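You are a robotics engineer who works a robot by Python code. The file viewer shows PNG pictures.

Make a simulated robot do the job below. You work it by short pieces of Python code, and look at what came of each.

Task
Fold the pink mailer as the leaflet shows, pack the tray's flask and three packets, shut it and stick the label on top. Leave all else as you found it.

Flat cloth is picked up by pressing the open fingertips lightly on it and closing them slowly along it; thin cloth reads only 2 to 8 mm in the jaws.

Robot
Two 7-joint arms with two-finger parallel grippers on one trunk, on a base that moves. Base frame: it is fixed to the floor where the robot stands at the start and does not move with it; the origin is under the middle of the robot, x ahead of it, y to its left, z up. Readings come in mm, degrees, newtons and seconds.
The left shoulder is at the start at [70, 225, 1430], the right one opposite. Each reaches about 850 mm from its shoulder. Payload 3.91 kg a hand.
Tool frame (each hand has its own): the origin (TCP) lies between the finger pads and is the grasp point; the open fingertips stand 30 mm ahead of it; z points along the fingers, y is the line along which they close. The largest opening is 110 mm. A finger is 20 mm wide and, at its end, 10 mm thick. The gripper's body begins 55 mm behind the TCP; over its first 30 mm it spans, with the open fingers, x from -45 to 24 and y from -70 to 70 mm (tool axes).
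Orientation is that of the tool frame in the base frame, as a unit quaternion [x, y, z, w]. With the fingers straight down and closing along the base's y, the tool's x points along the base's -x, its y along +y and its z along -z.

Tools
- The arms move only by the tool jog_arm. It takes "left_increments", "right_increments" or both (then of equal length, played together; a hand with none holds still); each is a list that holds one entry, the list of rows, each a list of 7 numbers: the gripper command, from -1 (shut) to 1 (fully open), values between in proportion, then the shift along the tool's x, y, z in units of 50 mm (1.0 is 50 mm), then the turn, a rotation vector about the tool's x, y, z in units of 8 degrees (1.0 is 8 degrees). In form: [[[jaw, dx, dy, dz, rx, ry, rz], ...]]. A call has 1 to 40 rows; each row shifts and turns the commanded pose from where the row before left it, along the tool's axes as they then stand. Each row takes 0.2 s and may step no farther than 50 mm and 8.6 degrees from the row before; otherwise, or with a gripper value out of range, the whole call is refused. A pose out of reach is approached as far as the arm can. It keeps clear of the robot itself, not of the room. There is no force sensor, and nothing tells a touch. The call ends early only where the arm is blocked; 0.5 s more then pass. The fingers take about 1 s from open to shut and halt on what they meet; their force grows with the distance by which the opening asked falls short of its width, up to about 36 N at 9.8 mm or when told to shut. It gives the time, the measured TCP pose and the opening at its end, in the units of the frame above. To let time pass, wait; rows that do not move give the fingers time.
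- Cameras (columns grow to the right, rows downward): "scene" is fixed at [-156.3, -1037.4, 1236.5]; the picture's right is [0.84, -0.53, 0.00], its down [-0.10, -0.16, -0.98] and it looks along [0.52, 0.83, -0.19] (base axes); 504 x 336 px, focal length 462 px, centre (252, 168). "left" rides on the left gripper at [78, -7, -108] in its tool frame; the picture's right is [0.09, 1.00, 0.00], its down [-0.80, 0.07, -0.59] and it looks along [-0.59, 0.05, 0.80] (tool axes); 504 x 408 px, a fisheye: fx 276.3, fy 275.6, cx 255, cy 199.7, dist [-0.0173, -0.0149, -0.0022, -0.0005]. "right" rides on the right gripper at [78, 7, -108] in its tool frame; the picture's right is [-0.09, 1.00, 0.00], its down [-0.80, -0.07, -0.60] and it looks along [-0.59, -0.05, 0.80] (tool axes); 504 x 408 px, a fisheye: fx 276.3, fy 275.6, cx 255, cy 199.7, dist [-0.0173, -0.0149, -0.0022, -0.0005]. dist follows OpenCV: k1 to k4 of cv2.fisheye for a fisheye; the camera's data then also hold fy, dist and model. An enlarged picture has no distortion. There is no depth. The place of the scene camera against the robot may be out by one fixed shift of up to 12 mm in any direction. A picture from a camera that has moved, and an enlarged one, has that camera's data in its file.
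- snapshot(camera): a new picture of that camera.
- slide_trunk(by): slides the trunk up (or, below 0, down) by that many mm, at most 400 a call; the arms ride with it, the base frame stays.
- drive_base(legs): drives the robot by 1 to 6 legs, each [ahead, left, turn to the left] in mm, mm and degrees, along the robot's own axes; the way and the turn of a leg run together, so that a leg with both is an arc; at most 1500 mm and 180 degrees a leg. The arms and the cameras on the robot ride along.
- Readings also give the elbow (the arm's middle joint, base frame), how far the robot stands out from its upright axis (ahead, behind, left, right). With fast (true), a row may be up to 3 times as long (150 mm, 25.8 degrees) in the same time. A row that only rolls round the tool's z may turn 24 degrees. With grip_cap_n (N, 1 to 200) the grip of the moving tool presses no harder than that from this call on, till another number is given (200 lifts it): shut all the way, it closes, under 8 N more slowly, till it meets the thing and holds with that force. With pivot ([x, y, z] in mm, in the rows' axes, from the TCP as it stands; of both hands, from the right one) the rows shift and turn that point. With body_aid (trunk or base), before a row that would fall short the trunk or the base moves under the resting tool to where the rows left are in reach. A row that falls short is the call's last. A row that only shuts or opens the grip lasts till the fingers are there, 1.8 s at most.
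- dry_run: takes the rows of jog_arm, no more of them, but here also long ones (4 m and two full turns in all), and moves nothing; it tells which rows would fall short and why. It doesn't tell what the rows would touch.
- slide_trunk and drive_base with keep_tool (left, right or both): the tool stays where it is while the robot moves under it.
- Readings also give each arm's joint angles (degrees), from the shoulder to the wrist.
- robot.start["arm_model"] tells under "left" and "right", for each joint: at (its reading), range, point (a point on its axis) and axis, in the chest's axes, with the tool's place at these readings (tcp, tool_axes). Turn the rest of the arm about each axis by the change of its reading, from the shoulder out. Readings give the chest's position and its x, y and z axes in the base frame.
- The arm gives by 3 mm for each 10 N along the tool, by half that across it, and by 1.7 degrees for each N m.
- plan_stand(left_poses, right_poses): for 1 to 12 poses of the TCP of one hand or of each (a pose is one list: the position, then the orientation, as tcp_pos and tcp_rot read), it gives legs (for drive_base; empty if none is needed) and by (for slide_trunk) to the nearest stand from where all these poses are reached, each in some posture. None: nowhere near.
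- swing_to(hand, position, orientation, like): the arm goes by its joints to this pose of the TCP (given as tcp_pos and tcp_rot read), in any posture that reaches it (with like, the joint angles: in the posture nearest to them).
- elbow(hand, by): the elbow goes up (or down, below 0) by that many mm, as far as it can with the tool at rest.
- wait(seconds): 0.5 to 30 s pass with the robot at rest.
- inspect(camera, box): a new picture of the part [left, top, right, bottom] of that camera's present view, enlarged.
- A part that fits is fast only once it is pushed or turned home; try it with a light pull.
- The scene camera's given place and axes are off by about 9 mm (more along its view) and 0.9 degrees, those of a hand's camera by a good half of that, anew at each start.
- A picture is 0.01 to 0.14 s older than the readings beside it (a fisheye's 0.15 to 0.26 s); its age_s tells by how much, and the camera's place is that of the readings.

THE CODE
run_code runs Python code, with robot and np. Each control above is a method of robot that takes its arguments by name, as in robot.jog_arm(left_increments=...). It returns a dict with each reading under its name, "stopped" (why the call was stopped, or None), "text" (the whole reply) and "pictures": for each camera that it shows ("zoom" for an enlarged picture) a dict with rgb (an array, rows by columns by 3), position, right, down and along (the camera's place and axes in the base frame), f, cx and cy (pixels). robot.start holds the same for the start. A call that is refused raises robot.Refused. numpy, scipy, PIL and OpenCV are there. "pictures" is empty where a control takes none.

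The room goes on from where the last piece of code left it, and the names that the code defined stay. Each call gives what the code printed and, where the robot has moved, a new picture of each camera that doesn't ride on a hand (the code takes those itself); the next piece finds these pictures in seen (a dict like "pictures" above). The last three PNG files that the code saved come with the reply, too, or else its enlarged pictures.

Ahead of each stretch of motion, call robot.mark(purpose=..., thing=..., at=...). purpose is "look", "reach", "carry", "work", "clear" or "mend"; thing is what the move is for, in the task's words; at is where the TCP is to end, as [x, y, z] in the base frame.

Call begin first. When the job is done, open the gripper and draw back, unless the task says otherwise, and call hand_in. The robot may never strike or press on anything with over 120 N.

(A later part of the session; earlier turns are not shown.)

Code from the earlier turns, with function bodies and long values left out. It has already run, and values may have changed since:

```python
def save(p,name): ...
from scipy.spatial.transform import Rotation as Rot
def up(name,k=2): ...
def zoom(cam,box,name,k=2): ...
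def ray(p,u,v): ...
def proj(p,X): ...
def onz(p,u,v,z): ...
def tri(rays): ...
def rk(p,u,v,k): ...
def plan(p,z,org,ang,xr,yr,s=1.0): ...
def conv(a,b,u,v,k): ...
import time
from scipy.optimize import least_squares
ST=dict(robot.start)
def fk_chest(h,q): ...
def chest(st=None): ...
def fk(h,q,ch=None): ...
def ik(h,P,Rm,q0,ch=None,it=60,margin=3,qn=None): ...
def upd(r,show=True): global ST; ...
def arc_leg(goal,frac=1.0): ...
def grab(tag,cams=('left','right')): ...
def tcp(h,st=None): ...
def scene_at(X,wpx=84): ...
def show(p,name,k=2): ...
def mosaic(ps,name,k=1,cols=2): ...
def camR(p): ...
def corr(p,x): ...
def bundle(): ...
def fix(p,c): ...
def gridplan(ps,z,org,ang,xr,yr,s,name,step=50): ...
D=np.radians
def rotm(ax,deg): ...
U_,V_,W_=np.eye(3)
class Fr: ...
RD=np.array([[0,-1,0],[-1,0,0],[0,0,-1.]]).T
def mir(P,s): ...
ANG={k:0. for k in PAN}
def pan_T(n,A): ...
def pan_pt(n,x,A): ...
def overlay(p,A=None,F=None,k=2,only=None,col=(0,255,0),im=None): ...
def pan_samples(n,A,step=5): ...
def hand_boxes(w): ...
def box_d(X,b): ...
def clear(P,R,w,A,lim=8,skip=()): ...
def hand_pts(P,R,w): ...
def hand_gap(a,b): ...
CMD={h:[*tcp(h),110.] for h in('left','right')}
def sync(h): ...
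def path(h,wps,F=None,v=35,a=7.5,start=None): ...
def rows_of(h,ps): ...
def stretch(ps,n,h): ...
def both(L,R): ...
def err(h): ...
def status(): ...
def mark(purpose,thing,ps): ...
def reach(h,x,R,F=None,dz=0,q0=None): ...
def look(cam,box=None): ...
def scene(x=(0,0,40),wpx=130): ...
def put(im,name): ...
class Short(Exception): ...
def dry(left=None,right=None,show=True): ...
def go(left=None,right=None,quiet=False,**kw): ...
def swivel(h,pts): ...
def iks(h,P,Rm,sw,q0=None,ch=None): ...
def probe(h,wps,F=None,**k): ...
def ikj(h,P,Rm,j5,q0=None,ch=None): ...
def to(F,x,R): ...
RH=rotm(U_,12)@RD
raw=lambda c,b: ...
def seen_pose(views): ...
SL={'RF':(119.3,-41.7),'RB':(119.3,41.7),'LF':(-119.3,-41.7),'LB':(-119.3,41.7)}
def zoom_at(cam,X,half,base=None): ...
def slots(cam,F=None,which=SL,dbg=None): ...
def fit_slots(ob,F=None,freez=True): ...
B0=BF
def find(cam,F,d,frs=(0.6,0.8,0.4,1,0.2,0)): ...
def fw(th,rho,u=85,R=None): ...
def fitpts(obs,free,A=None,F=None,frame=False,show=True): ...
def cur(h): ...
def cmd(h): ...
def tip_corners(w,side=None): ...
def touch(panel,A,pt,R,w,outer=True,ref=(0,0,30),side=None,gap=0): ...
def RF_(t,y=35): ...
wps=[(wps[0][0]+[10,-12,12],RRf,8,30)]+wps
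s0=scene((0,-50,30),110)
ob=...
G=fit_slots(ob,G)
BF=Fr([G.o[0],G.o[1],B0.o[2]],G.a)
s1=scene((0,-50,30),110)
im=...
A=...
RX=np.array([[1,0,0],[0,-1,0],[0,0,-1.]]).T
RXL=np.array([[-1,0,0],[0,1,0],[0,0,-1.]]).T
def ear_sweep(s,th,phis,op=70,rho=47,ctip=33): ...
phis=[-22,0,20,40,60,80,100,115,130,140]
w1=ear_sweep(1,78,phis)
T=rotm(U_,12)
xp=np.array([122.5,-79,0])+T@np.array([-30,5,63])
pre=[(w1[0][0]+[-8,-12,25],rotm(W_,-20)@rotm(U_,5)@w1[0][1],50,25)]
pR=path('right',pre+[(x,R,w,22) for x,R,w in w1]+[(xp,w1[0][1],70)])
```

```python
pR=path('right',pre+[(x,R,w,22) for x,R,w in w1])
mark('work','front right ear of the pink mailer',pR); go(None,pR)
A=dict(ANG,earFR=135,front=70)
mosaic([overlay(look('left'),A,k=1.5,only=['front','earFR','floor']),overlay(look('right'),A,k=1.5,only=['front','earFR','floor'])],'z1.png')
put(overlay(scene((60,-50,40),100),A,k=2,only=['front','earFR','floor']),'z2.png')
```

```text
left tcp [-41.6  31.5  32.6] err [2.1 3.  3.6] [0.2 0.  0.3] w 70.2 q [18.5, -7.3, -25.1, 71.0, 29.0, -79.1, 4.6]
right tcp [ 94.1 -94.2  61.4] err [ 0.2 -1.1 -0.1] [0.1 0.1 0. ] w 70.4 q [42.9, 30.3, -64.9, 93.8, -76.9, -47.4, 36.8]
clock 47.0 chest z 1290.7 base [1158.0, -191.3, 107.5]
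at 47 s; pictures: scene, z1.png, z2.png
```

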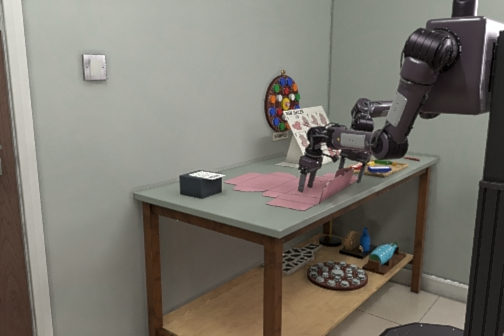

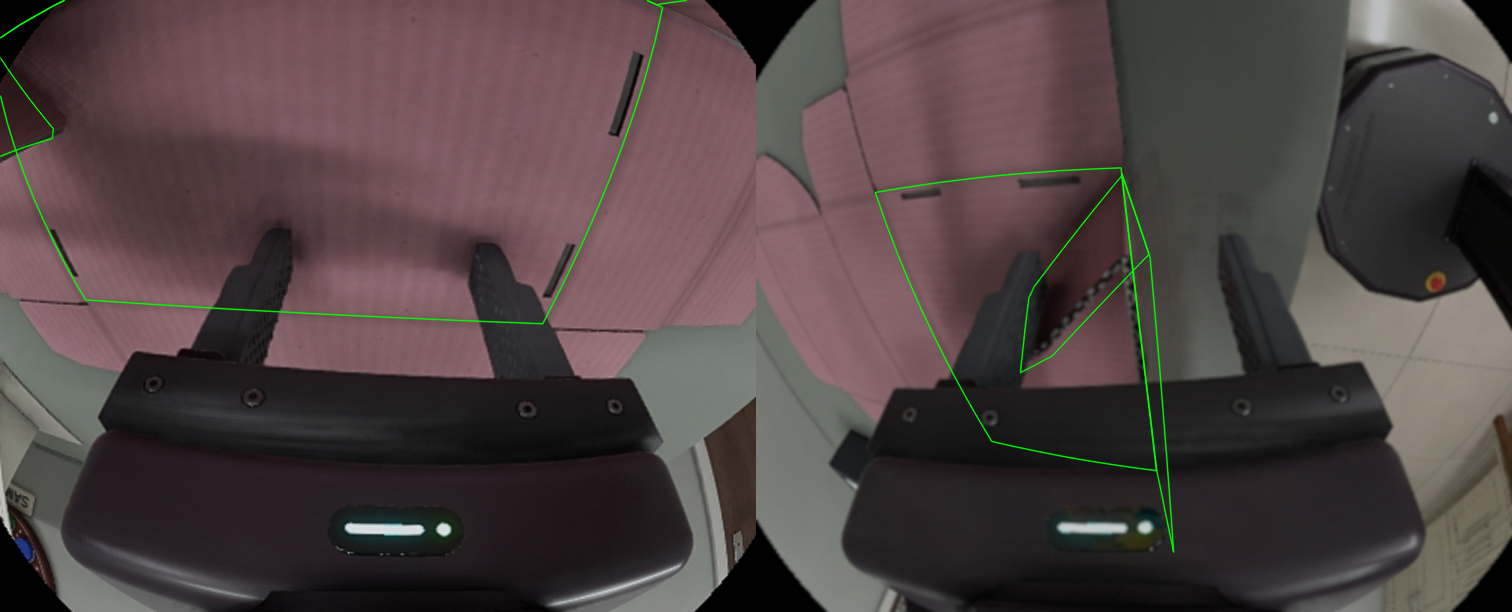

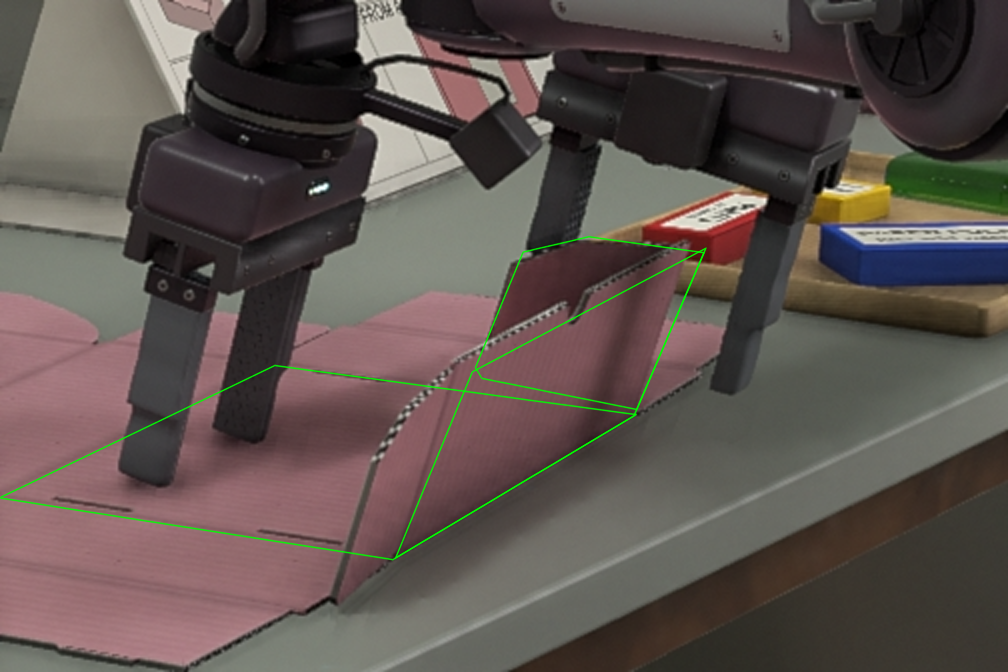

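```python
Rw=rotm(U_,14)@RX; T=rotm(U_,14); xp=np.array([122.5,-79,0])+T@np.array([-30,5,63])
pR=path('right',[(xp,Rw,14),(xp,Rw,14)]); mark('work','front right ear of the pink mailer',pR); go(None,pR,grip_cap_n=6)
r1=look('right',[150,90,330,270]); show(r1,'z1.png')
```

```text
left tcp [-41.6  31.5  32.6] err [2.1 3.  3.6] [0.2 0.  0.3] w 70.2 q [18.5, -7.2, -25.2, 71.1, 29.1, -79.3, 4.5]
right tcp [ 92.  -89.3  62.8] err [-0.5  0.1  0.4] [ 0.2  0.2 -0.1] w 58.2 q [43.8, 31.1, -66.8, 94.9, -73.9, -48.0, 36.5]
clock 48.4 chest z 1290.4 base [1158.0, -191.3, 107.5]
at 49 s; pictures: scene, z1.png
```

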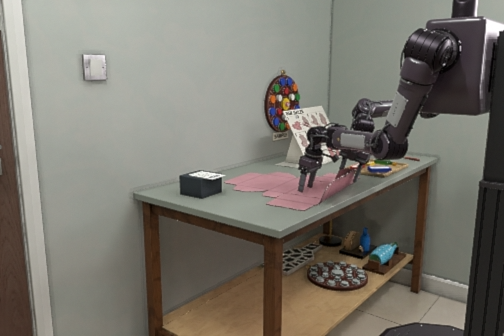

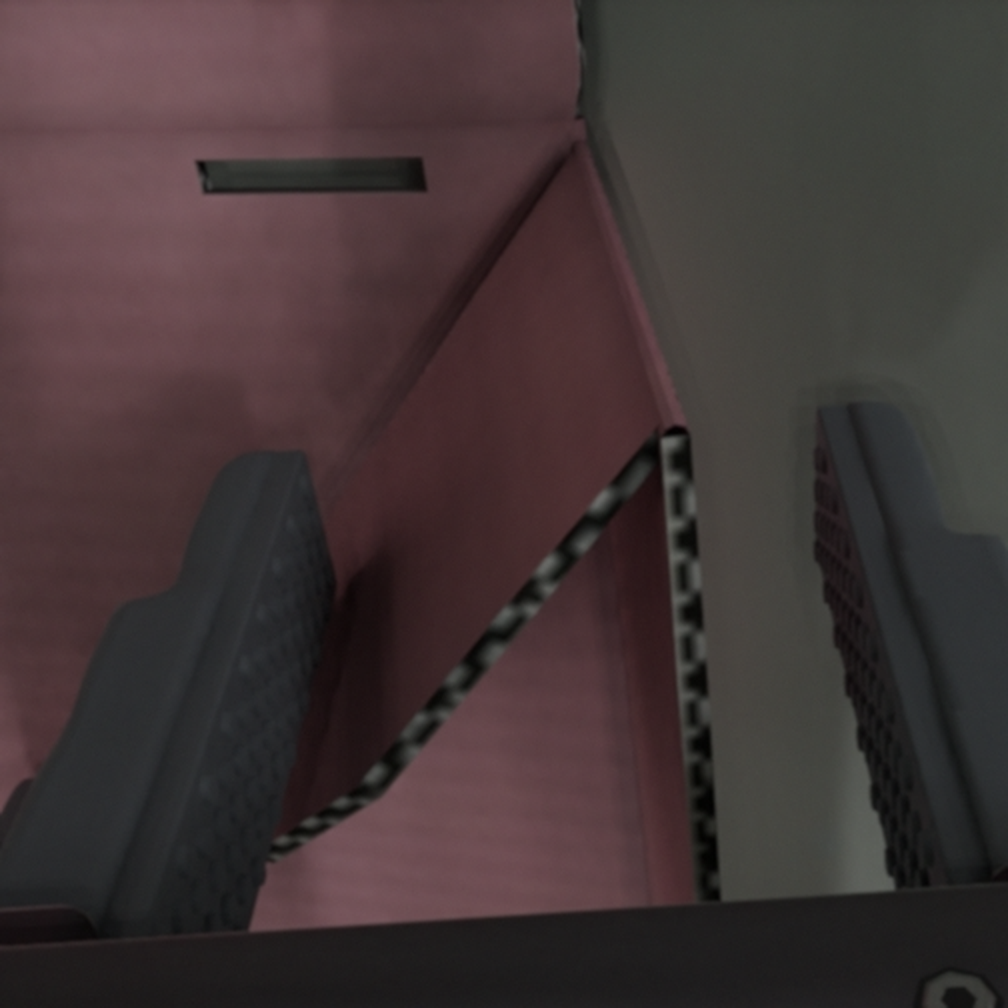

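```python
upd(robot.wait(seconds=1.5)); status()
r1=look('right',[150,90,330,270]); show(r1,'z1.png')
```

```text
left tcp [-41.6  31.5  32.6] err [2.1 3.  3.6] [0.2 0.  0.3] w 70.2 q [18.5, -7.2, -25.2, 71.1, 29.1, -79.3, 4.5]
right tcp [ 92.2 -89.4  62.9] err [-0.3  0.   0.5] [ 0.4  0.1 -0. ] w 12.2 q [43.8, 31.2, -66.8, 95.1, -73.7, -48.1, 36.2]
clock 51.6 chest z 1290.4 base [1158.0, -191.3, 107.5]
at 52 s; pictures: scene, z1.png
```

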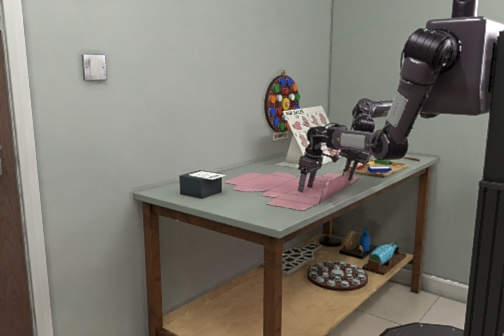

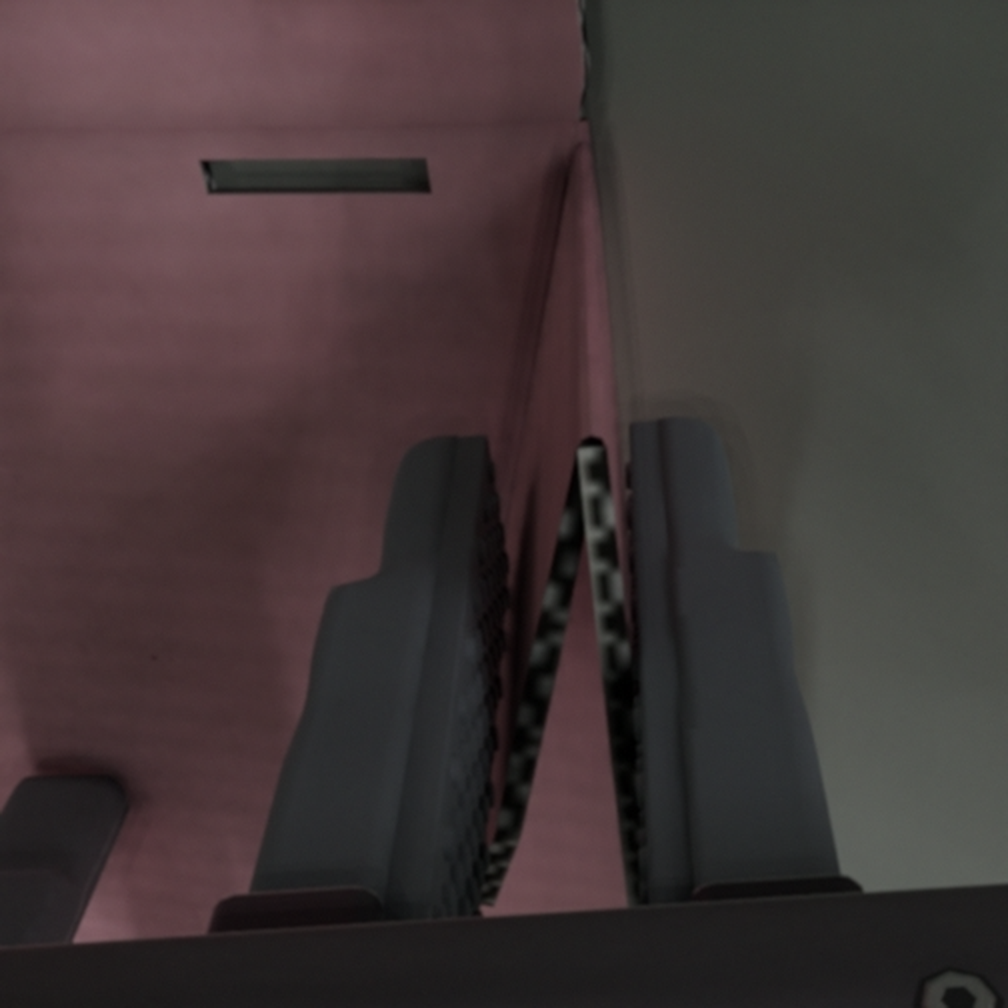

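```python
RE=rotm(V_,2.5)@RD; OP=90
def Epose(e,R=None,s=1,op=None):
    R=RE if R is None else R; op=op or OP
    return np.asarray(e,float)-R@np.array([0,-s*op/2,30])
pR=path('right',[(xp+T@[0,3,25],Rw,30),(xp+T@[5,8,62],Rw,50),([140,-10,128],rotm(W_,-35)@rotm(U_,7)@RX,80),(Epose([204,112,45]),RE,OP),(Epose([204,112,14]),RE,OP)],v=30)
for P,R,w in pR: print(BF.i(P).round(),round(w),round(hand_gap((BF.i(P),BF.R.T@R,w),(*cur('left'),70))),clear(BF.i(P),BF.R.T@R,w,dict(ANG,earFR=100),lim=5))
dry(None,pR)
```

```text
[ 92. -93.  87.] 30 44 {}
[ 95. -95. 106.] 40 48 {}
[ 97. -97. 124.] 50 56 {}
[106. -79. 125.] 56 59 {}
[115. -62. 126.] 62 63 {}
[123. -45. 127.] 68 59 {}
[132. -27. 127.] 74 55 {}
[140. -10. 128.] 80 59 {}
[143.   5. 122.] 81 60 {}
[145.  20. 115.] 82 63 {}
[148.  36. 109.] 84 66 {}
[150.  51. 102.] 85 66 {}
[153.  66.  96.] 86 75 {}
[155.  82.  90.] 88 82 {}
[158.  97.  83.] 89 87 {}
[160. 112.  77.] 90 96 {}
[160. 112.  61.] 90 95 {}
[160. 112.  46.] 90 93 {}
right hand would fall short: row 16, 17, 18 (row 16: joint 3 at its end (1 is at the shoulder); short by 13.0 mm and 5.0 degrees; another posture of the arm reaches the last pose; with body_aid the robot looks for a place from which the rows are in reach)
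at 52 s; pictures: scene
```

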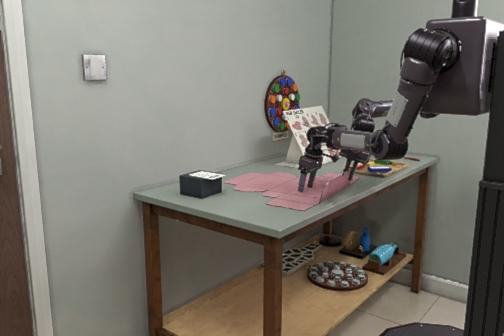

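```python
def where():
    x,y,h=ST['robot x, y, heading']; print('robot in box frame',BF.i([x,y,0])[:2].round(),round(h-90-BF.a,1),'shoulders',[BF.i(fk(k,ST[k+'_joint angles'])[2][1]).round().tolist() for k in CMD],'gap to table edge',round(float((np.array([x,y])-TE)@TN)))
TN=np.array([-np.sin(D(19.9)),np.cos(D(19.9))]); TE=B0.p([0,-234,0])[:2]
where(); print('table edge in box frame',[BF.i(np.r_[TE+t*np.array([TN[1],-TN[0]]),0])[:2].round() for t in(-200,0,200,400)], 'tray',[BF.i(B0.p(x))[:2].round() for x in([397,-167,0],[383,32,0])])
def chest_at(u,v,hd,z):
    p=BF.p([u,v,0]); return np.array([p[0],p[1],z]),rotm(W_,BF.a+90+hd)
for stand in(None,(0,-480,0,1290),(0,-480,0,1250)):
    ch=chest() if stand is None else chest_at(*stand)
    for h,x,R in(('right',Epose([204,112,0]),RE),('left',Epose([-204,112,0],rotm(V_,-2.5)@RD,-1),rotm(V_,-2.5)@RD),('left',[-45,30,31],RH),('right',[45,30,31],RH),('right',[245,0,31],RD),('right',[122,0,60],RD),('right',[122,0,190],RD)):
        q,e=ikj(h,*BF.pose(x,R),-10,ch=ch); print(stand,h,np.round(x),q.round(),round(e,1))
```

```text
robot in box frame [ -67. -524.] -8.9 shoulders [[-273.0, -423.0, 509.0], [172.0, -491.0, 508.0]] gap to table edge -373
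table edge in box frame [array([-273., -125.]), array([ -75., -148.]), array([ 124., -170.]), array([ 323., -193.])] tray [array([ 328., -158.]), array([352.,  40.])]
None right [160. 112.  32.] [ 60.  -8.  -2.   7.  -0. -67.  -1.] 4.9
None left [-160.  112.   32.] [ 35.  -1.   1.  49. -10. -84.  19.] 0.0
None left [-45  30  31] [ 20.  -0. -25.  73. -10. -81.  43.] 0.0
None right [45 30 31] [ 24.  -5. -25.  65. -10. -78.  27.] 0.0
None right [245   0  31] [ 23.   1.   1.  67. -10. -90.   0.] 0.0
None right [122   0  60] [ 22.  -5. -11.  72. -10. -95.  14.] 0.0
None right [122   0 190] [  26.   -6.  -13.   87.   -0. -112.    6.] 7.7
(0, -480, 0, 1290) right [160. 112.  32.] [ 31.  -4.  -2.  56. -10. -87.  14.] 0.0
(0, -480, 0, 1290) left [-160.  112.   32.] [ 31.  -3.  -2.  56. -10. -87.  14.] 0.0
(0, -480, 0, 1290) left [-45  30  31] [ 14.   1. -28.  81. -10. -82.  37.] 0.0
(0, -480, 0, 1290) right [45 30 31] [ 14.   1. -28.  81. -10. -82.  38.] 0.0
(0, -480, 0, 1290) right [245   0  31] [  7.  -0.   5.  88. -10. -95.   5.] 0.0
(0, -480, 0, 1290) right [122   0  60] [  9.  -3. -11.  89. -10. -99.  21.] 0.0
(0, -480, 0, 1290) right [122   0 190] [  12.   -3.  -14.  105.   -0. -112.   14.] 22.6
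(0, -480, 0, 1250) right [160. 112.  32.] [ 30.  -4.  -1.  63. -10. -93.  13.] 0.0
(0, -480, 0, 1250) left [-160.  112.   32.] [ 30.  -4.  -1.  63. -10. -93.  13.] 0.0
(0, -480, 0, 1250) left [-45  30  31] [ 13.  -0. -26.  87. -10. -88.  36.] 0.0
(0, -480, 0, 1250) right [45 30 31] [ 14.  -1. -26.  86. -10. -88.  36.] 0.0
(0, -480, 0, 1250) right [245   0  31] [   7.   -1.    6.   94.  -10. -101.    4.] 0.0
(0, -480, 0, 1250) right [122   0  60] [  10.   -4.  -10.   94.  -10. -105.   21.] 0.0
(0, -480, 0, 1250) right [122   0 190] [  12.   -3.  -14.  110.   -0. -112.   14.] 42.6
at 52 s; pictures: none, as the robot has not moved
```

```python
pR=path('right',[(xp+T@[0,3,25],Rw,30),(xp+T@[5,8,62],Rw,50)],v=30); mark('clear','front right ear of the pink mailer',pR); go(None,pR,grip_cap_n=200)
g=BF.p([0,-488,0]); leg=arc_leg([g[0],g[1],BF.a+90]); print(leg)
robot.mark(purpose='reach',thing='back right ear of the pink mailer',at=[float(x) for x in BF.p([160,112,46])])
r=upd(robot.drive_base(legs=[leg],keep_tool='left')); print(r['text'])
sync('right'); status(); where()
A=dict(ANG,earFR=95)
mosaic([overlay(look('left'),A,k=1.5,only=['front','earFR','floor']),overlay(look('right'),A,k=1.5)],'z1.png')
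put(overlay(scene((60,-50,40),100),A,k=2,only=['front','earFR','floor']),'z2.png')
```

```text
left tcp [-41.6  31.5  32.6] err [2.1 3.  3.6] [0.2 0.  0.3] w 70.2 q [18.5, -7.2, -25.2, 71.1, 29.0, -79.2, 4.5]
right tcp [ 99.3 -96.4 122.7] err [ 1.8  0.2 -1.8] [ 0.2 -0.  -0. ] w 50.0 q [56.4, 34.2, -73.5, 103.6, -83.3, -39.1, 52.1]
clock 52.7 chest z 1290.8 base [1158.0, -191.3, 107.5]
[41.25669266236053, -63.88473495171928, 8.866507682786448]
clock: 54.8
left_tcp_pos: [933.6, 317.7, 814.6]
left_tcp_rot: [0.837, -0.537, -0.089, -0.056]
left_grip_width: 70.3
left_joint angles: [13.1, -5.6, -28.7, 78.5, 26.7, -80.7, 0.7]
left_elbow: [966.1, -72.9, 1006.9]
right_tcp_pos: [1088.0, 315.0, 905.0]
right_tcp_rot: [0.946, 0.3, -0.037, -0.117]
right_grip_width: 50.0
right_joint angles: [56.4, 34.1, -73.5, 103.6, -83.5, -39.1, 52.2]
right_elbow: [1412.6, 298.0, 1150.6]
trunk travel left (down, up): [-785.0, 155.0]
robot x, y, heading: [1200.7, -131.0, 116.5]
stands out: [554.0, 265.0, 283.0, 450.0]
chest position: [1204.0, -125.7, 1290.8]
chest axes: [[-0.446, 0.895, -0.0029], [-0.895, -0.446, 0.0018], [0.0003, 0.0034, 1.0]]
left tcp [-41.8  31.5  32.6] err [1.9 3.  3.6] [ 0.1  0.1 -0.1] w 70.3 q [13.1, -5.6, -28.7, 78.5, 26.7, -80.7, 0.7]
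right tcp [ 95.3 -39.4 123. ] err [0. 0. 0.] [0. 0. 0.] w 50.0 q [56.4, 34.1, -73.5, 103.6, -83.5, -39.1, 52.2]
clock 54.8 chest z 1290.8 base [1200.7, -131.0, 116.5]
robot in box frame [  -2. -489.] 0.1 shoulders [[-220.0, -420.0, 510.0], [230.0, -419.0, 508.0]] gap to table edge -331
at 55 s; pictures: scene, z1.png, z2.png
```

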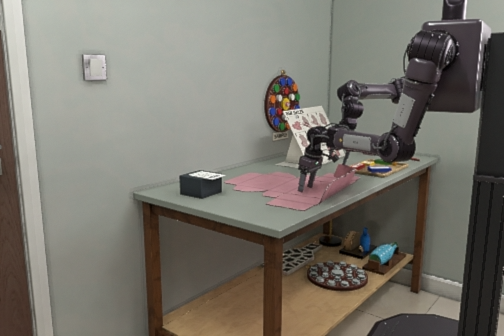

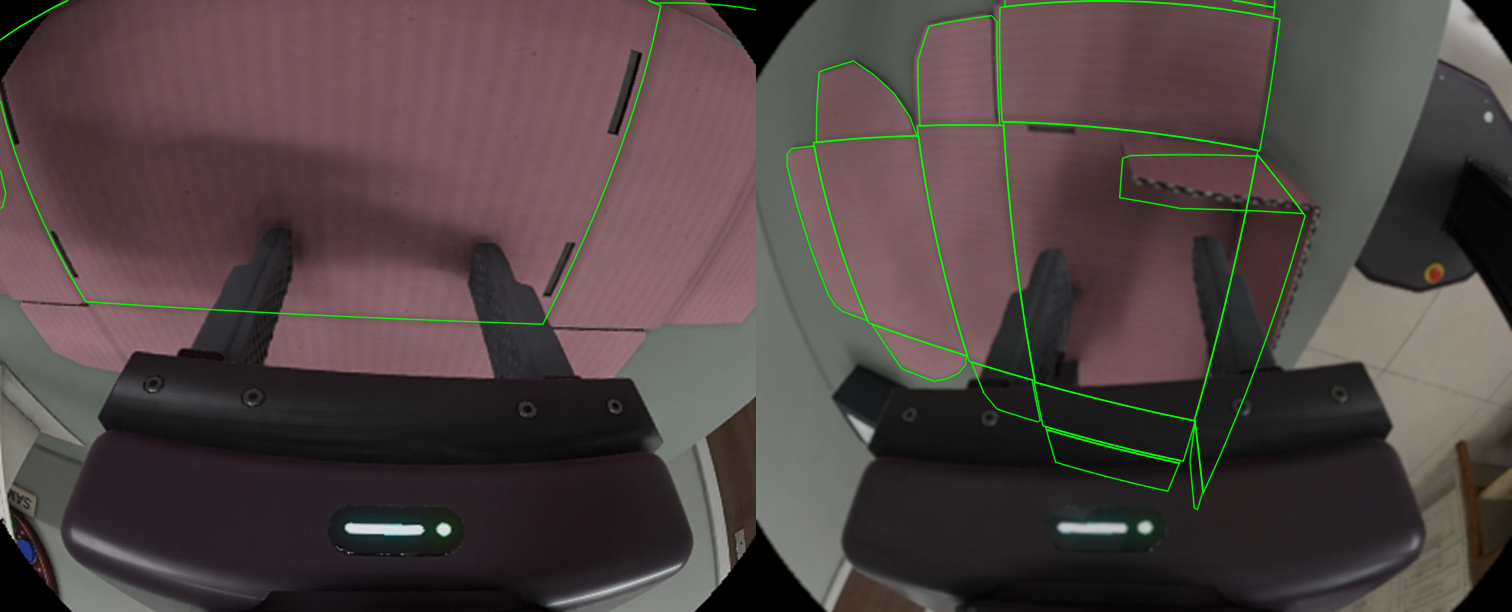

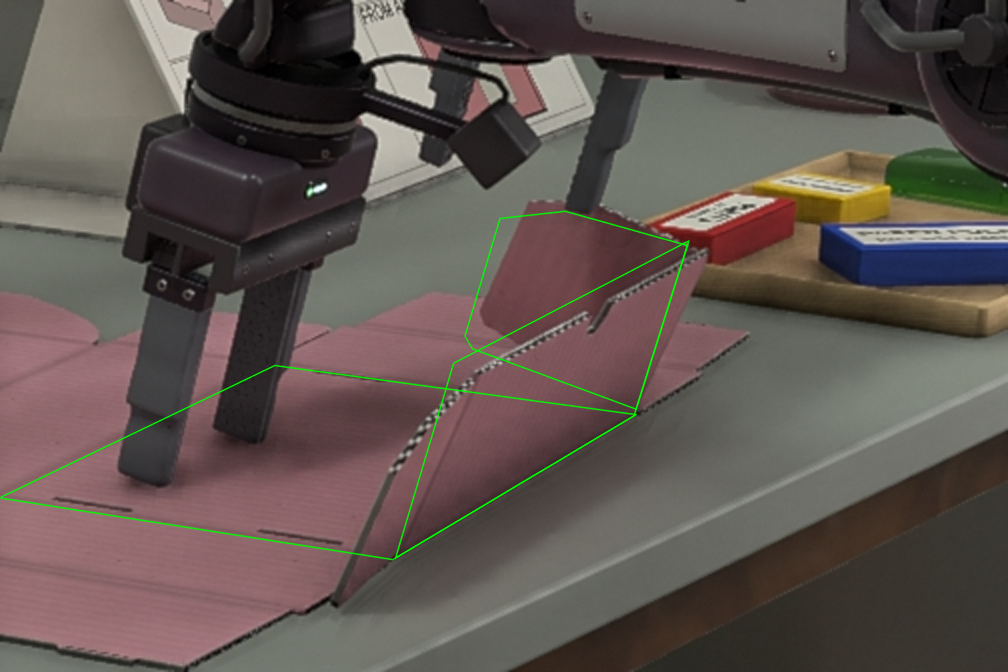

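```python
r1=look('right'); s1=scene((60,-50,40),100)
A,_=fitpts([(r1,1.5,'front',(122.5,-155.5),(562,209)),(r1,1.5,'earFR',(197.5,-138),(377,180)),(r1,1.5,'earFR',(197.5,-86),(366,143)),(s1,2,'front',(-122.5,-155.5),(475,374)),(s1,2,'front',(122.5,-155.5),(707,252)),(s1,2,'earFR',(197.5,-138),(528,201))],['front','earFR'],dict(ANG,earFR=90)); ANG.update(A)
G=fit_slots(slots('left',BF),BF)
def swing_check(h,x,R,j5,w,A=None,q0=None):
    q1,e=ikj(h,*BF.pose(x,R),j5,q0=q0); q0=np.array(ST[h+'_joint angles']); o='left' if h=='right' else 'right'
    print('goal',q1.round(),round(e,1))
    for t in np.linspace(0,1,9):
        p,Rr,_,_=fk(h,q0+(q1-q0)*t); x_,R_=BF.i(p),BF.R.T@Rr
        print(round(t,2),x_.round(),'low',hand_pts(x_,R_,w)[:,2].min().round(),'gap',round(hand_gap((x_,R_,w),(*cur(o),CMD[o][2]))),clear(x_,R_,w,A or ANG,lim=10))
    return q1
q1=swing_check('right',Epose([215,100,75]),RE,-10,50)
```

```text
{'front': np.float64(69.8), 'earFR': np.float64(86.8)} [] res [3.4 1.  1.3 1.1 1.6 0.5]
['RF', 'RB', 'LF', 'LB'] shift [ 0.04 -0.01  0.05  0.17] res 0.21 [(np.float64(32.8), np.float64(4.2)), (np.float64(32.8), np.float64(4.3)), (np.float64(33.0), np.float64(4.6)), (np.float64(32.9), np.float64(4.6))]
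goal [  29.   -5.   -0.   70.  -10. -100.   12.] 0.0
0.0 [ 98. -43. 125.] low 87.0 gap 47 {}
0.12 [ 48.  19. 162.] low 119.0 gap 6 {}
0.25 [ 25.  76. 203.] low 158.0 gap -12 {}
0.38 [ 28. 124. 237.] low 191.0 gap 1 {}
0.5 [ 53. 160. 252.] low 208.0 gap 38 {}
0.62 [ 91. 178. 244.] low 202.0 gap 67 {}
0.75 [130. 175. 212.] low 173.0 gap 90 {}
0.88 [160. 148. 163.] low 128.0 gap 106 {}
1.0 [171. 100. 107.] low 75.0 gap 105 {}
at 55 s; pictures: 264_zoom.png, 265_zoom.png, 266_zoom.png
```

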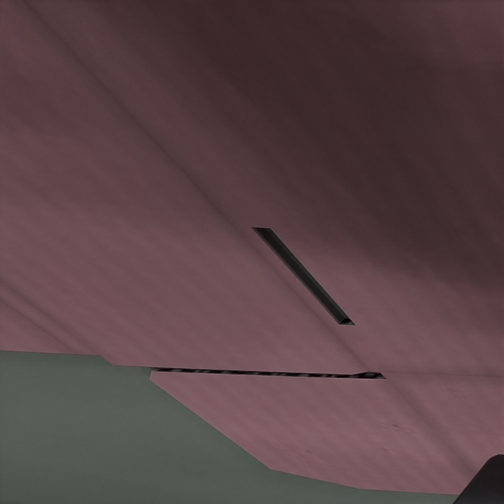

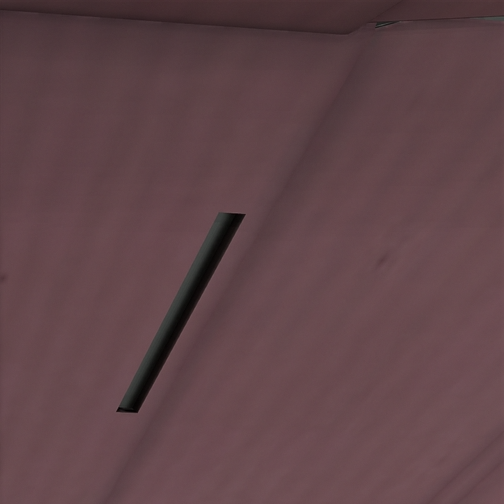

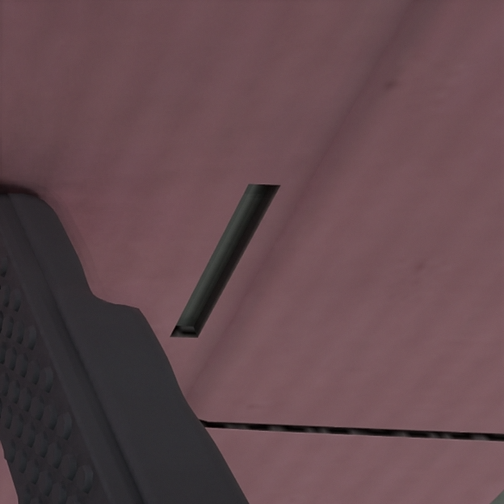

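```python
def emu(h,ps,q0=None,ch=None,sub=3,every=0):
    q=np.array(ST[h+'_joint angles'] if q0 is None else q0,float); prev=fk(h,q,ch)[:2]; out=[]
    for i,(P,R,w) in enumerate(ps):
        rv=Rot.from_matrix(prev[1].T@R).as_rotvec()
        for k in range(1,sub+1): q,e=ik(h,prev[0]+(P-prev[0])*k/sub,prev[1]@Rot.from_rotvec(rv*k/sub).as_matrix(),q,ch,it=25,margin=0.5)
        prev=(P,R); out.append(q)
        if every and (i%every==0 or i==len(ps)-1): print(i,BF.i(P).round(),q.round(),round(e,1))
    return out
OP=90
pR=path('right',[([140,10,120],rotm(W_,-35)@rotm(U_,7)@RX,80),(Epose([204,112,45]),RE,OP),(Epose([204,112,14]),RE,OP)],v=30)
dry(None,pR); _=emu('right',pR,every=2)
```

```text
every row is in reach
0 [103. -31. 122.] [ 59.  33. -76. 100. -84. -37.  59.] 0.2
2 [118. -15. 121.] [ 64.  32. -80.  95. -84. -32.  72.] 0.1
4 [133.   2. 120.] [ 68.  31. -83.  89. -84. -27.  84.] 0.1
6 [143.  23. 115.] [ 69.  29. -84.  81. -83. -23.  92.] 0.1
8 [148.  48. 104.] [ 69.  26. -82.  71. -81. -21.  98.] 0.1
10 [153.  74.  93.] [ 68.  23. -80.  60. -80. -19. 104.] 0.1
12 [158.  99.  82.] [ 68.  18. -79.  47. -78. -17. 108.] 0.0
14 [160. 112.  61.] [ 68.  13. -79.  36. -74. -15. 108.] 0.1
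15 [160. 112.  46.] [ 67.  11. -80.  32. -72. -14. 106.] 0.2
at 55 s; pictures: scene
```

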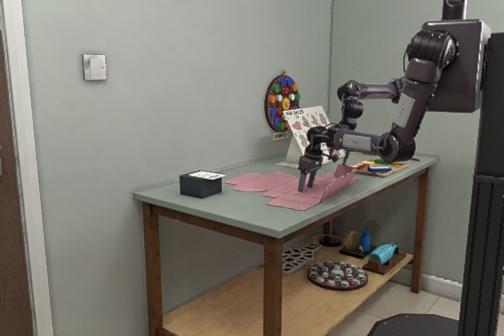

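```python
def edge(ph,s=1,L=75,hu=122.5): return np.array([s*(hu+L*np.cos(D(ph))+1.25*np.sin(D(ph))),L*np.sin(D(ph))-1.25*np.cos(D(ph))])
def RT(t,s=1,f=0): return rotm(V_,s*t)@rotm(U_,f)@RD
def back_ear(s,v=113,du=0,dw=0,dl=1.8):
    P=lambda u,w,t,op,vv=12:(Epose([u+du,v,w+dw],RT(t,s),s,op),RT(t,s),op,vv)
    a=[P(s*203,-1.6,2.5,90,5),P(s*(197.5-dl),-1.6,2.5,90,3)]
    for ph in(3,7,13,20,28,36,44,52):
        e=edge(ph,s); a.append(P(e[0]-s*dl,e[1]-1,2.5,90))
    a.append(P(s*152,50,6,90))
    b=[(a[-1][0],a[-1][1],30)]
    c=[]
    for ph,t in((110,12),(125,16),(140,19),(155,21),(168,22)):
        e=edge(ph,s,52); c.append(P(e[0],e[1]+(10*np.sin(D(t-(180-ph))) if t>180-ph else 0)*0.7,t,30,15))
    return a,b,c
a,b,c=back_ear(1)
for x,R,w,*_ in a[-1:]+b+c: print(x.round(),round(hand_gap((x,R,w),(*cur('left'),70))))
full=path('right',[([140,10,120],rotm(W_,-35)@rotm(U_,7)@RX,80,60),(Epose([204,113,14]),RE,OP,60)]+a+b+c)
dry(None,full)
pR=path('right',[([140,10,120],rotm(W_,-35)@rotm(U_,7)@RX,80),(Epose([204,113,45]),RE,OP),(Epose([204,113,10]),RE,OP,20)],v=30)
mark('reach','back right ear of the pink mailer',pR); go(None,pR)
time.sleep(0.4)
r1=look('right'); put(overlay(r1,k=2),'z1.png')
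r2=look('right',[60,90,260,290]); put(overlay(r2,k=2),'z2.png')
```

```text
[110. 113.  85.] 65
[110. 113.  85.] 65
[ 97. 113.  82.] 62
[ 88. 113.  76.] 59
[ 79. 113.  68.] 56
[ 73. 113.  56.] 53
[ 69. 113.  47.] 50
every row is in reach
left tcp [-42.8  32.8  32.1] err [0.9 4.2 3.1] [ 0.1  0.  -0.1] w 70.3 q [13.0, -5.4, -29.0, 79.0, 27.0, -81.0, 0.7]
right tcp [160.7 111.8  43.1] err [ 0.3 -1.2  1.1] [-0.   0.2 -0.3] w 90.6 q [69.9, 13.7, -91.2, 37.6, -69.6, -4.9, 113.1]
clock 59.2 chest z 1289.3 base [1200.5, -131.3, 116.5]
at 59 s; pictures: scene, z1.png, z2.png
```

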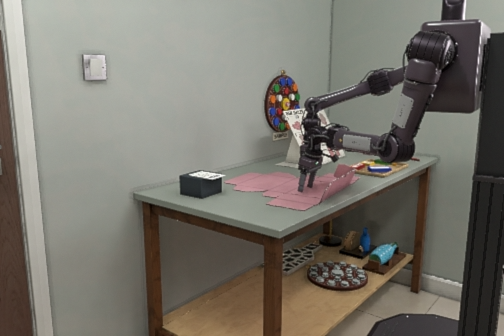

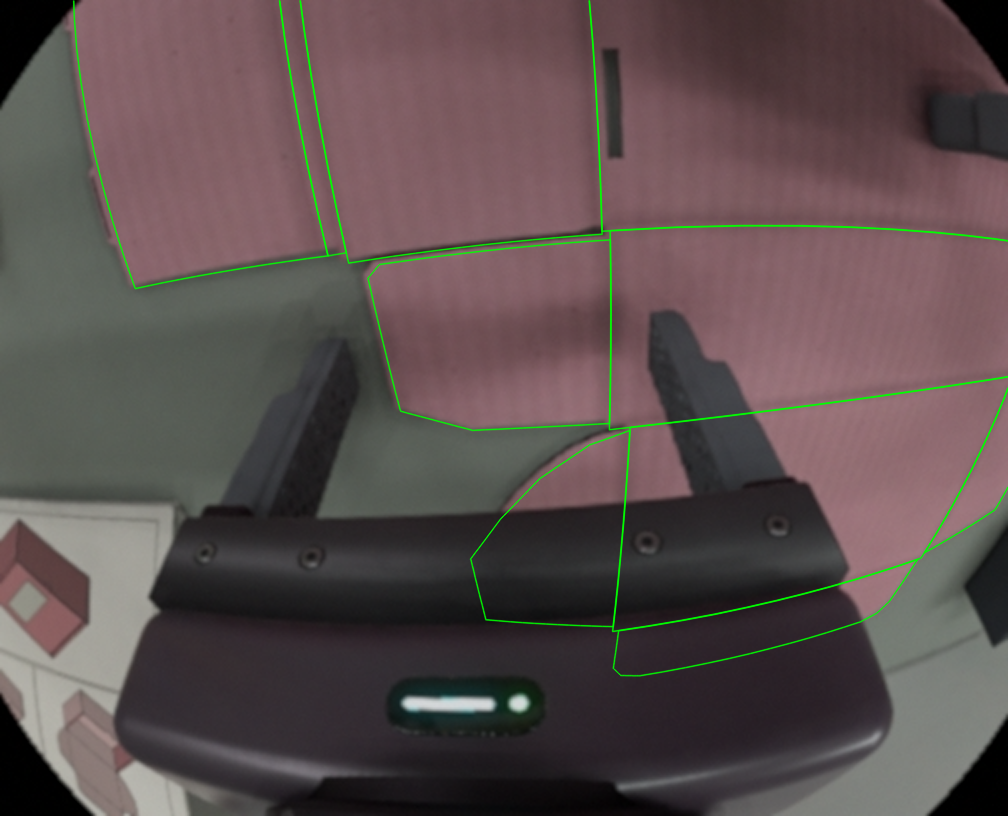

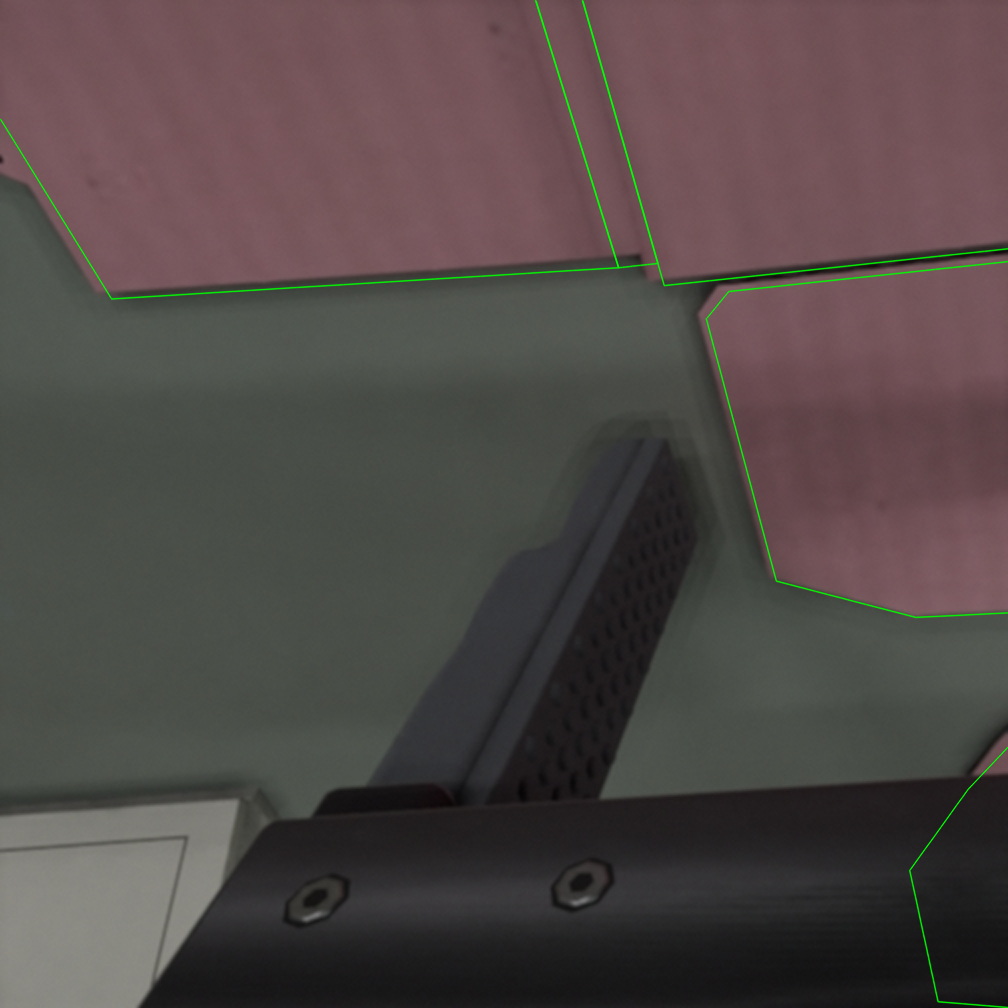

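```python
def fit4(obs,F=None,A=None):
    F=F or BF
    def f(x):
        G=Fr(F.o+F.R@x[:3],F.a+x[3]); r=[]
        for p,k,X,uv in obs:
            o,d=rk(p,*uv,k); r.append(np.cross(G.p(X)-o,d))
        return np.r_[np.concatenate(r),0.05*x]
    s=least_squares(f,np.zeros(4)); print('shift',s.x.round(2),'res',np.linalg.norm(s.fun[:-4].reshape(-1,3),axis=1).round(2))
    return Fr(F.o+F.R@s.x[:3],F.a+s.x[3])
def slot_obs(cam,F=None,which=SL): return [(o[0],1,[*SL[n],1.25],o[1]) for n,o in slots(cam,F,which).items()]
r3=look('right',[340,130,504,294]); put(overlay(r3,k=2),'z1.png')
obs=[(r2,2,[284.5,73,1.25],(99,293)),(r2,2,[197.5,86,1.25],(698,316)),(r2,2,[197.5,138,1.25],(773,578)),(r2,2,[202.5,80,1.25],(650,279))]+slot_obs('right',which=['RB','RF'])
G=fit4(obs)
P,R=tcp('right'); print('E measured in G',G.i(P+R@[0,-45.3-0.7,30]).round(2),'cmd in BF',BF.i(CMD['right'][0]+CMD['right'][1]@[0,-45,30]).round(2)); print(BF.i(G.p([197.5,113,-1.25])).round(2))
```

```text
shift [ 1.15 -2.13 -0.35  0.23] res [0.36 0.42 0.44 0.69 0.05]
E measured in G [204.53 112.83  11.29] cmd in BF [204. 113.  10.]
[198.2  111.67  -1.6 ]
at 59 s; pictures: z1.png
```

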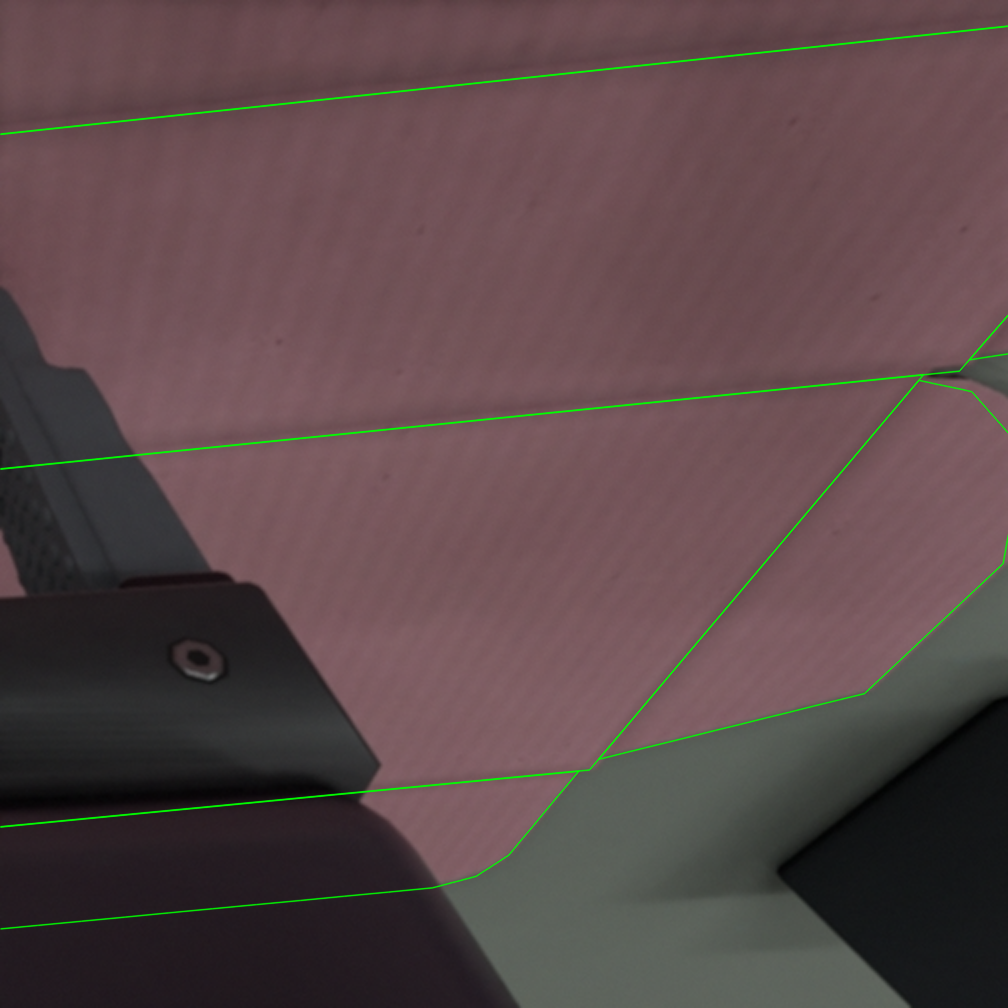

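```python
a,b,c=back_ear(1,du=0,dw=-1.3,dl=2.3)
pR=path('right',a); print(len(pR)); mark('work','back right ear of the pink mailer',pR); go(None,pR)
time.sleep(0.4)
put(overlay(look('right'),dict(ANG,earBR=60),k=2),'z1.png')
```

```text
16
left tcp [-42.9  32.8  32.1] err [0.8 4.2 3.1] [ 0.1  0.  -0.1] w 70.2 q [13.0, -5.4, -29.0, 78.9, 26.9, -80.9, 0.7]
right tcp [110.1 112.9  83.5] err [-0.3 -0.1  0.2] [-0.  -0.1 -0.2] w 90.6 q [73.2, 12.5, -89.6, 42.9, -72.5, -3.7, 119.3]
clock 62.9 chest z 1290.0 base [1200.5, -131.3, 116.5]
at 63 s; pictures: scene, z1.png
```

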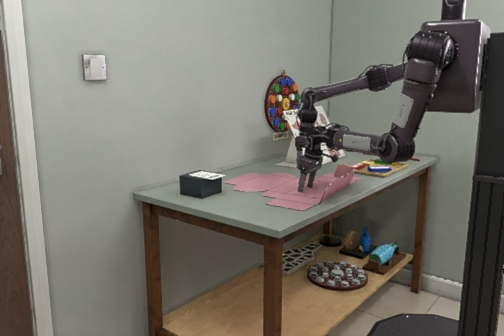

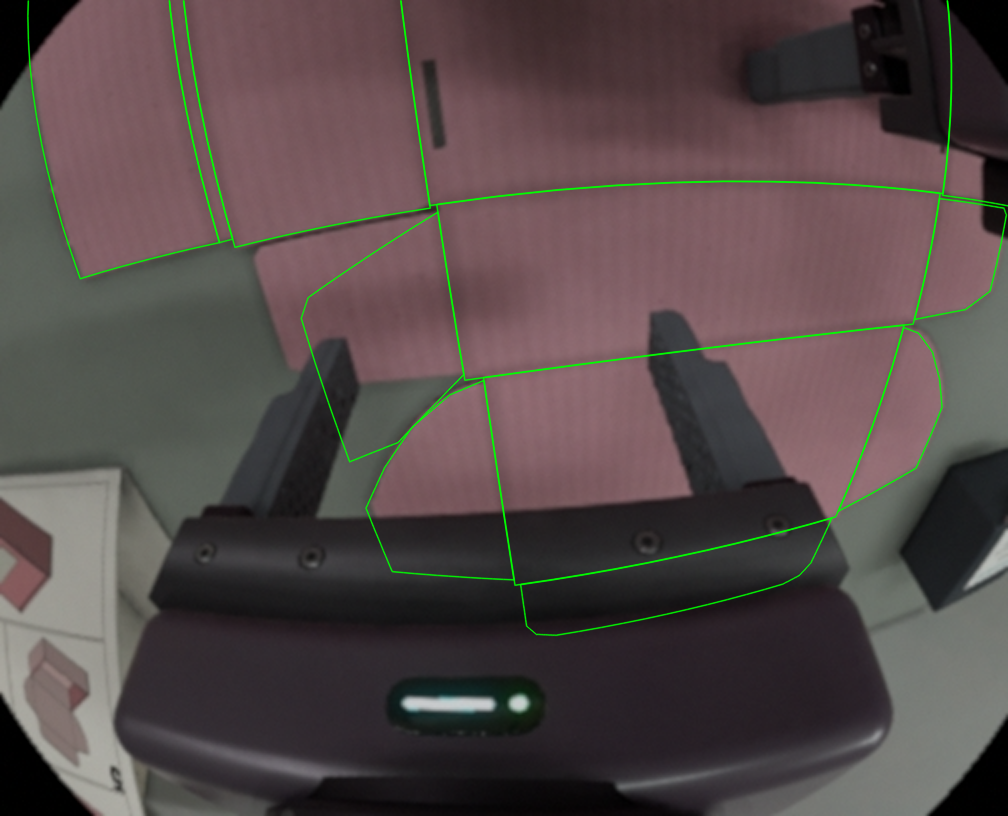

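```python
r2=look('right',[100,80,250,230]); im=None
for a_,c_ in((0,(0,255,0)),(6,(255,255,0)),(12,(0,255,255))): im=overlay(r2,dict(ANG,earBR=a_),F=Fr(G.o+[0,0,1.25],G.a),k=2,only=['earBR','sideR'],col=c_,im=im)
put(im,'z1.png')
l2=look('left',[0,150,100,250]); show(l2,'z2.png')
```

```text
at 63 s; pictures: z1.png, z2.png
```

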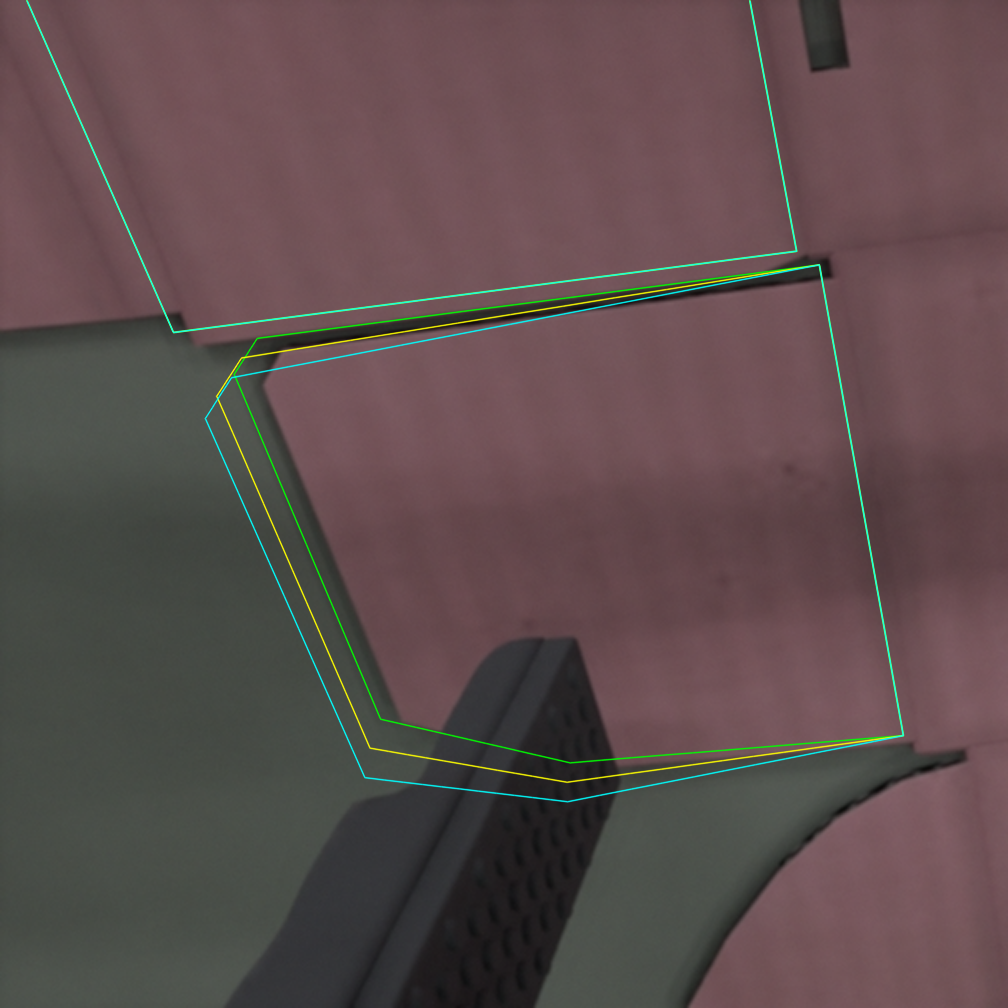

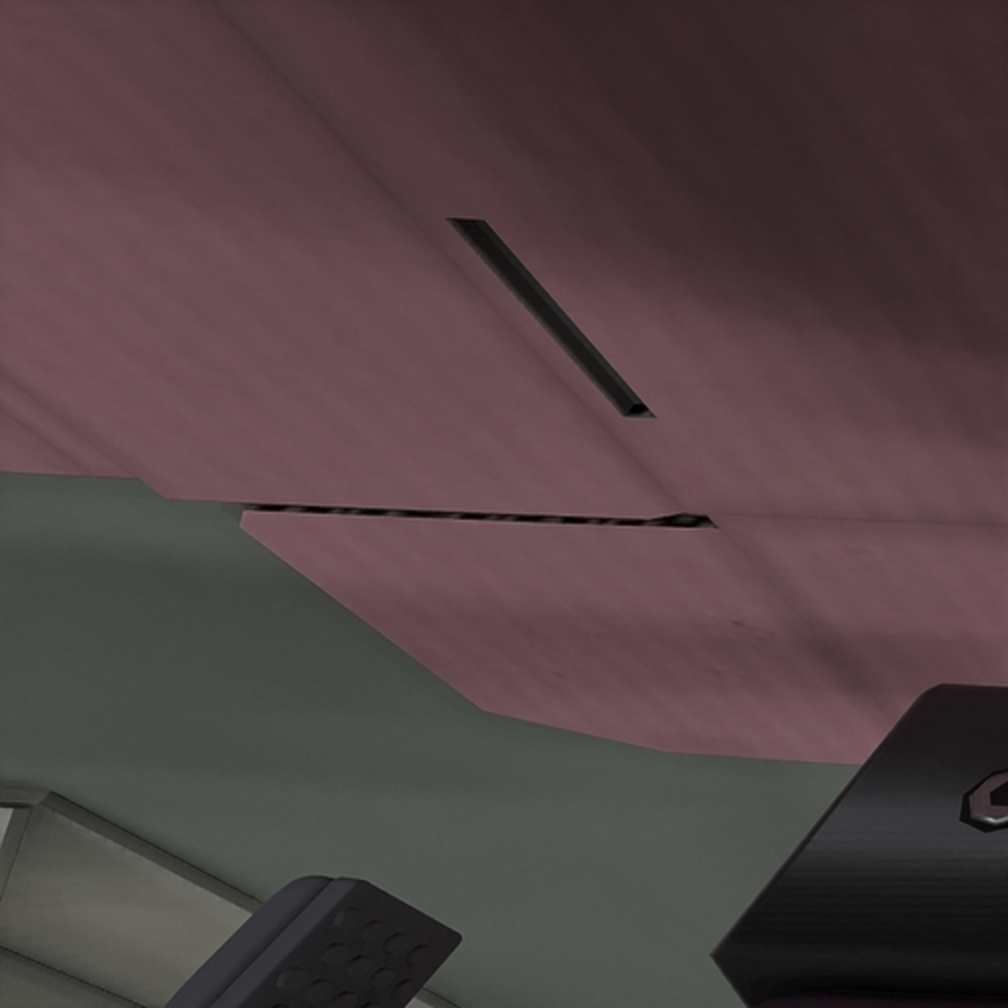

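```python
G2=fit_slots(slots('left',BF),BF)
P,R=tcp('left'); print([G2.i(P+R@np.array([10,s*37,30])).round(2) for s in(1,-1)])
obs=[(r2,2,[197.5,86,1.25],(262,385)),(r2,2,[202.5,80,1.25],(196,347)),(r2,2,[119.3,58,1.25],(830,69))]+slot_obs('right',which=['RB','RF','LB'])
G3=fit4(obs)
```

```text
['RF', 'RB', 'LF', 'LB'] shift [-1.93  0.43  2.16  0.13] res 0.43 [(np.float64(33.2), np.float64(4.2)), (np.float64(33.5), np.float64(4.3)), (np.float64(33.6), np.float64(4.6)), (np.float64(33.8), np.float64(4.7))]
[array([-77.99,  30.14,  -1.53]), array([-4.03, 27.74, -1.54])]
shift [-0.91 -0.11 -0.89  0.27] res [0.44 0.41 0.06 0.02]
at 63 s; pictures: 288_zoom.png, 290_zoom.png, 291_zoom.png
```

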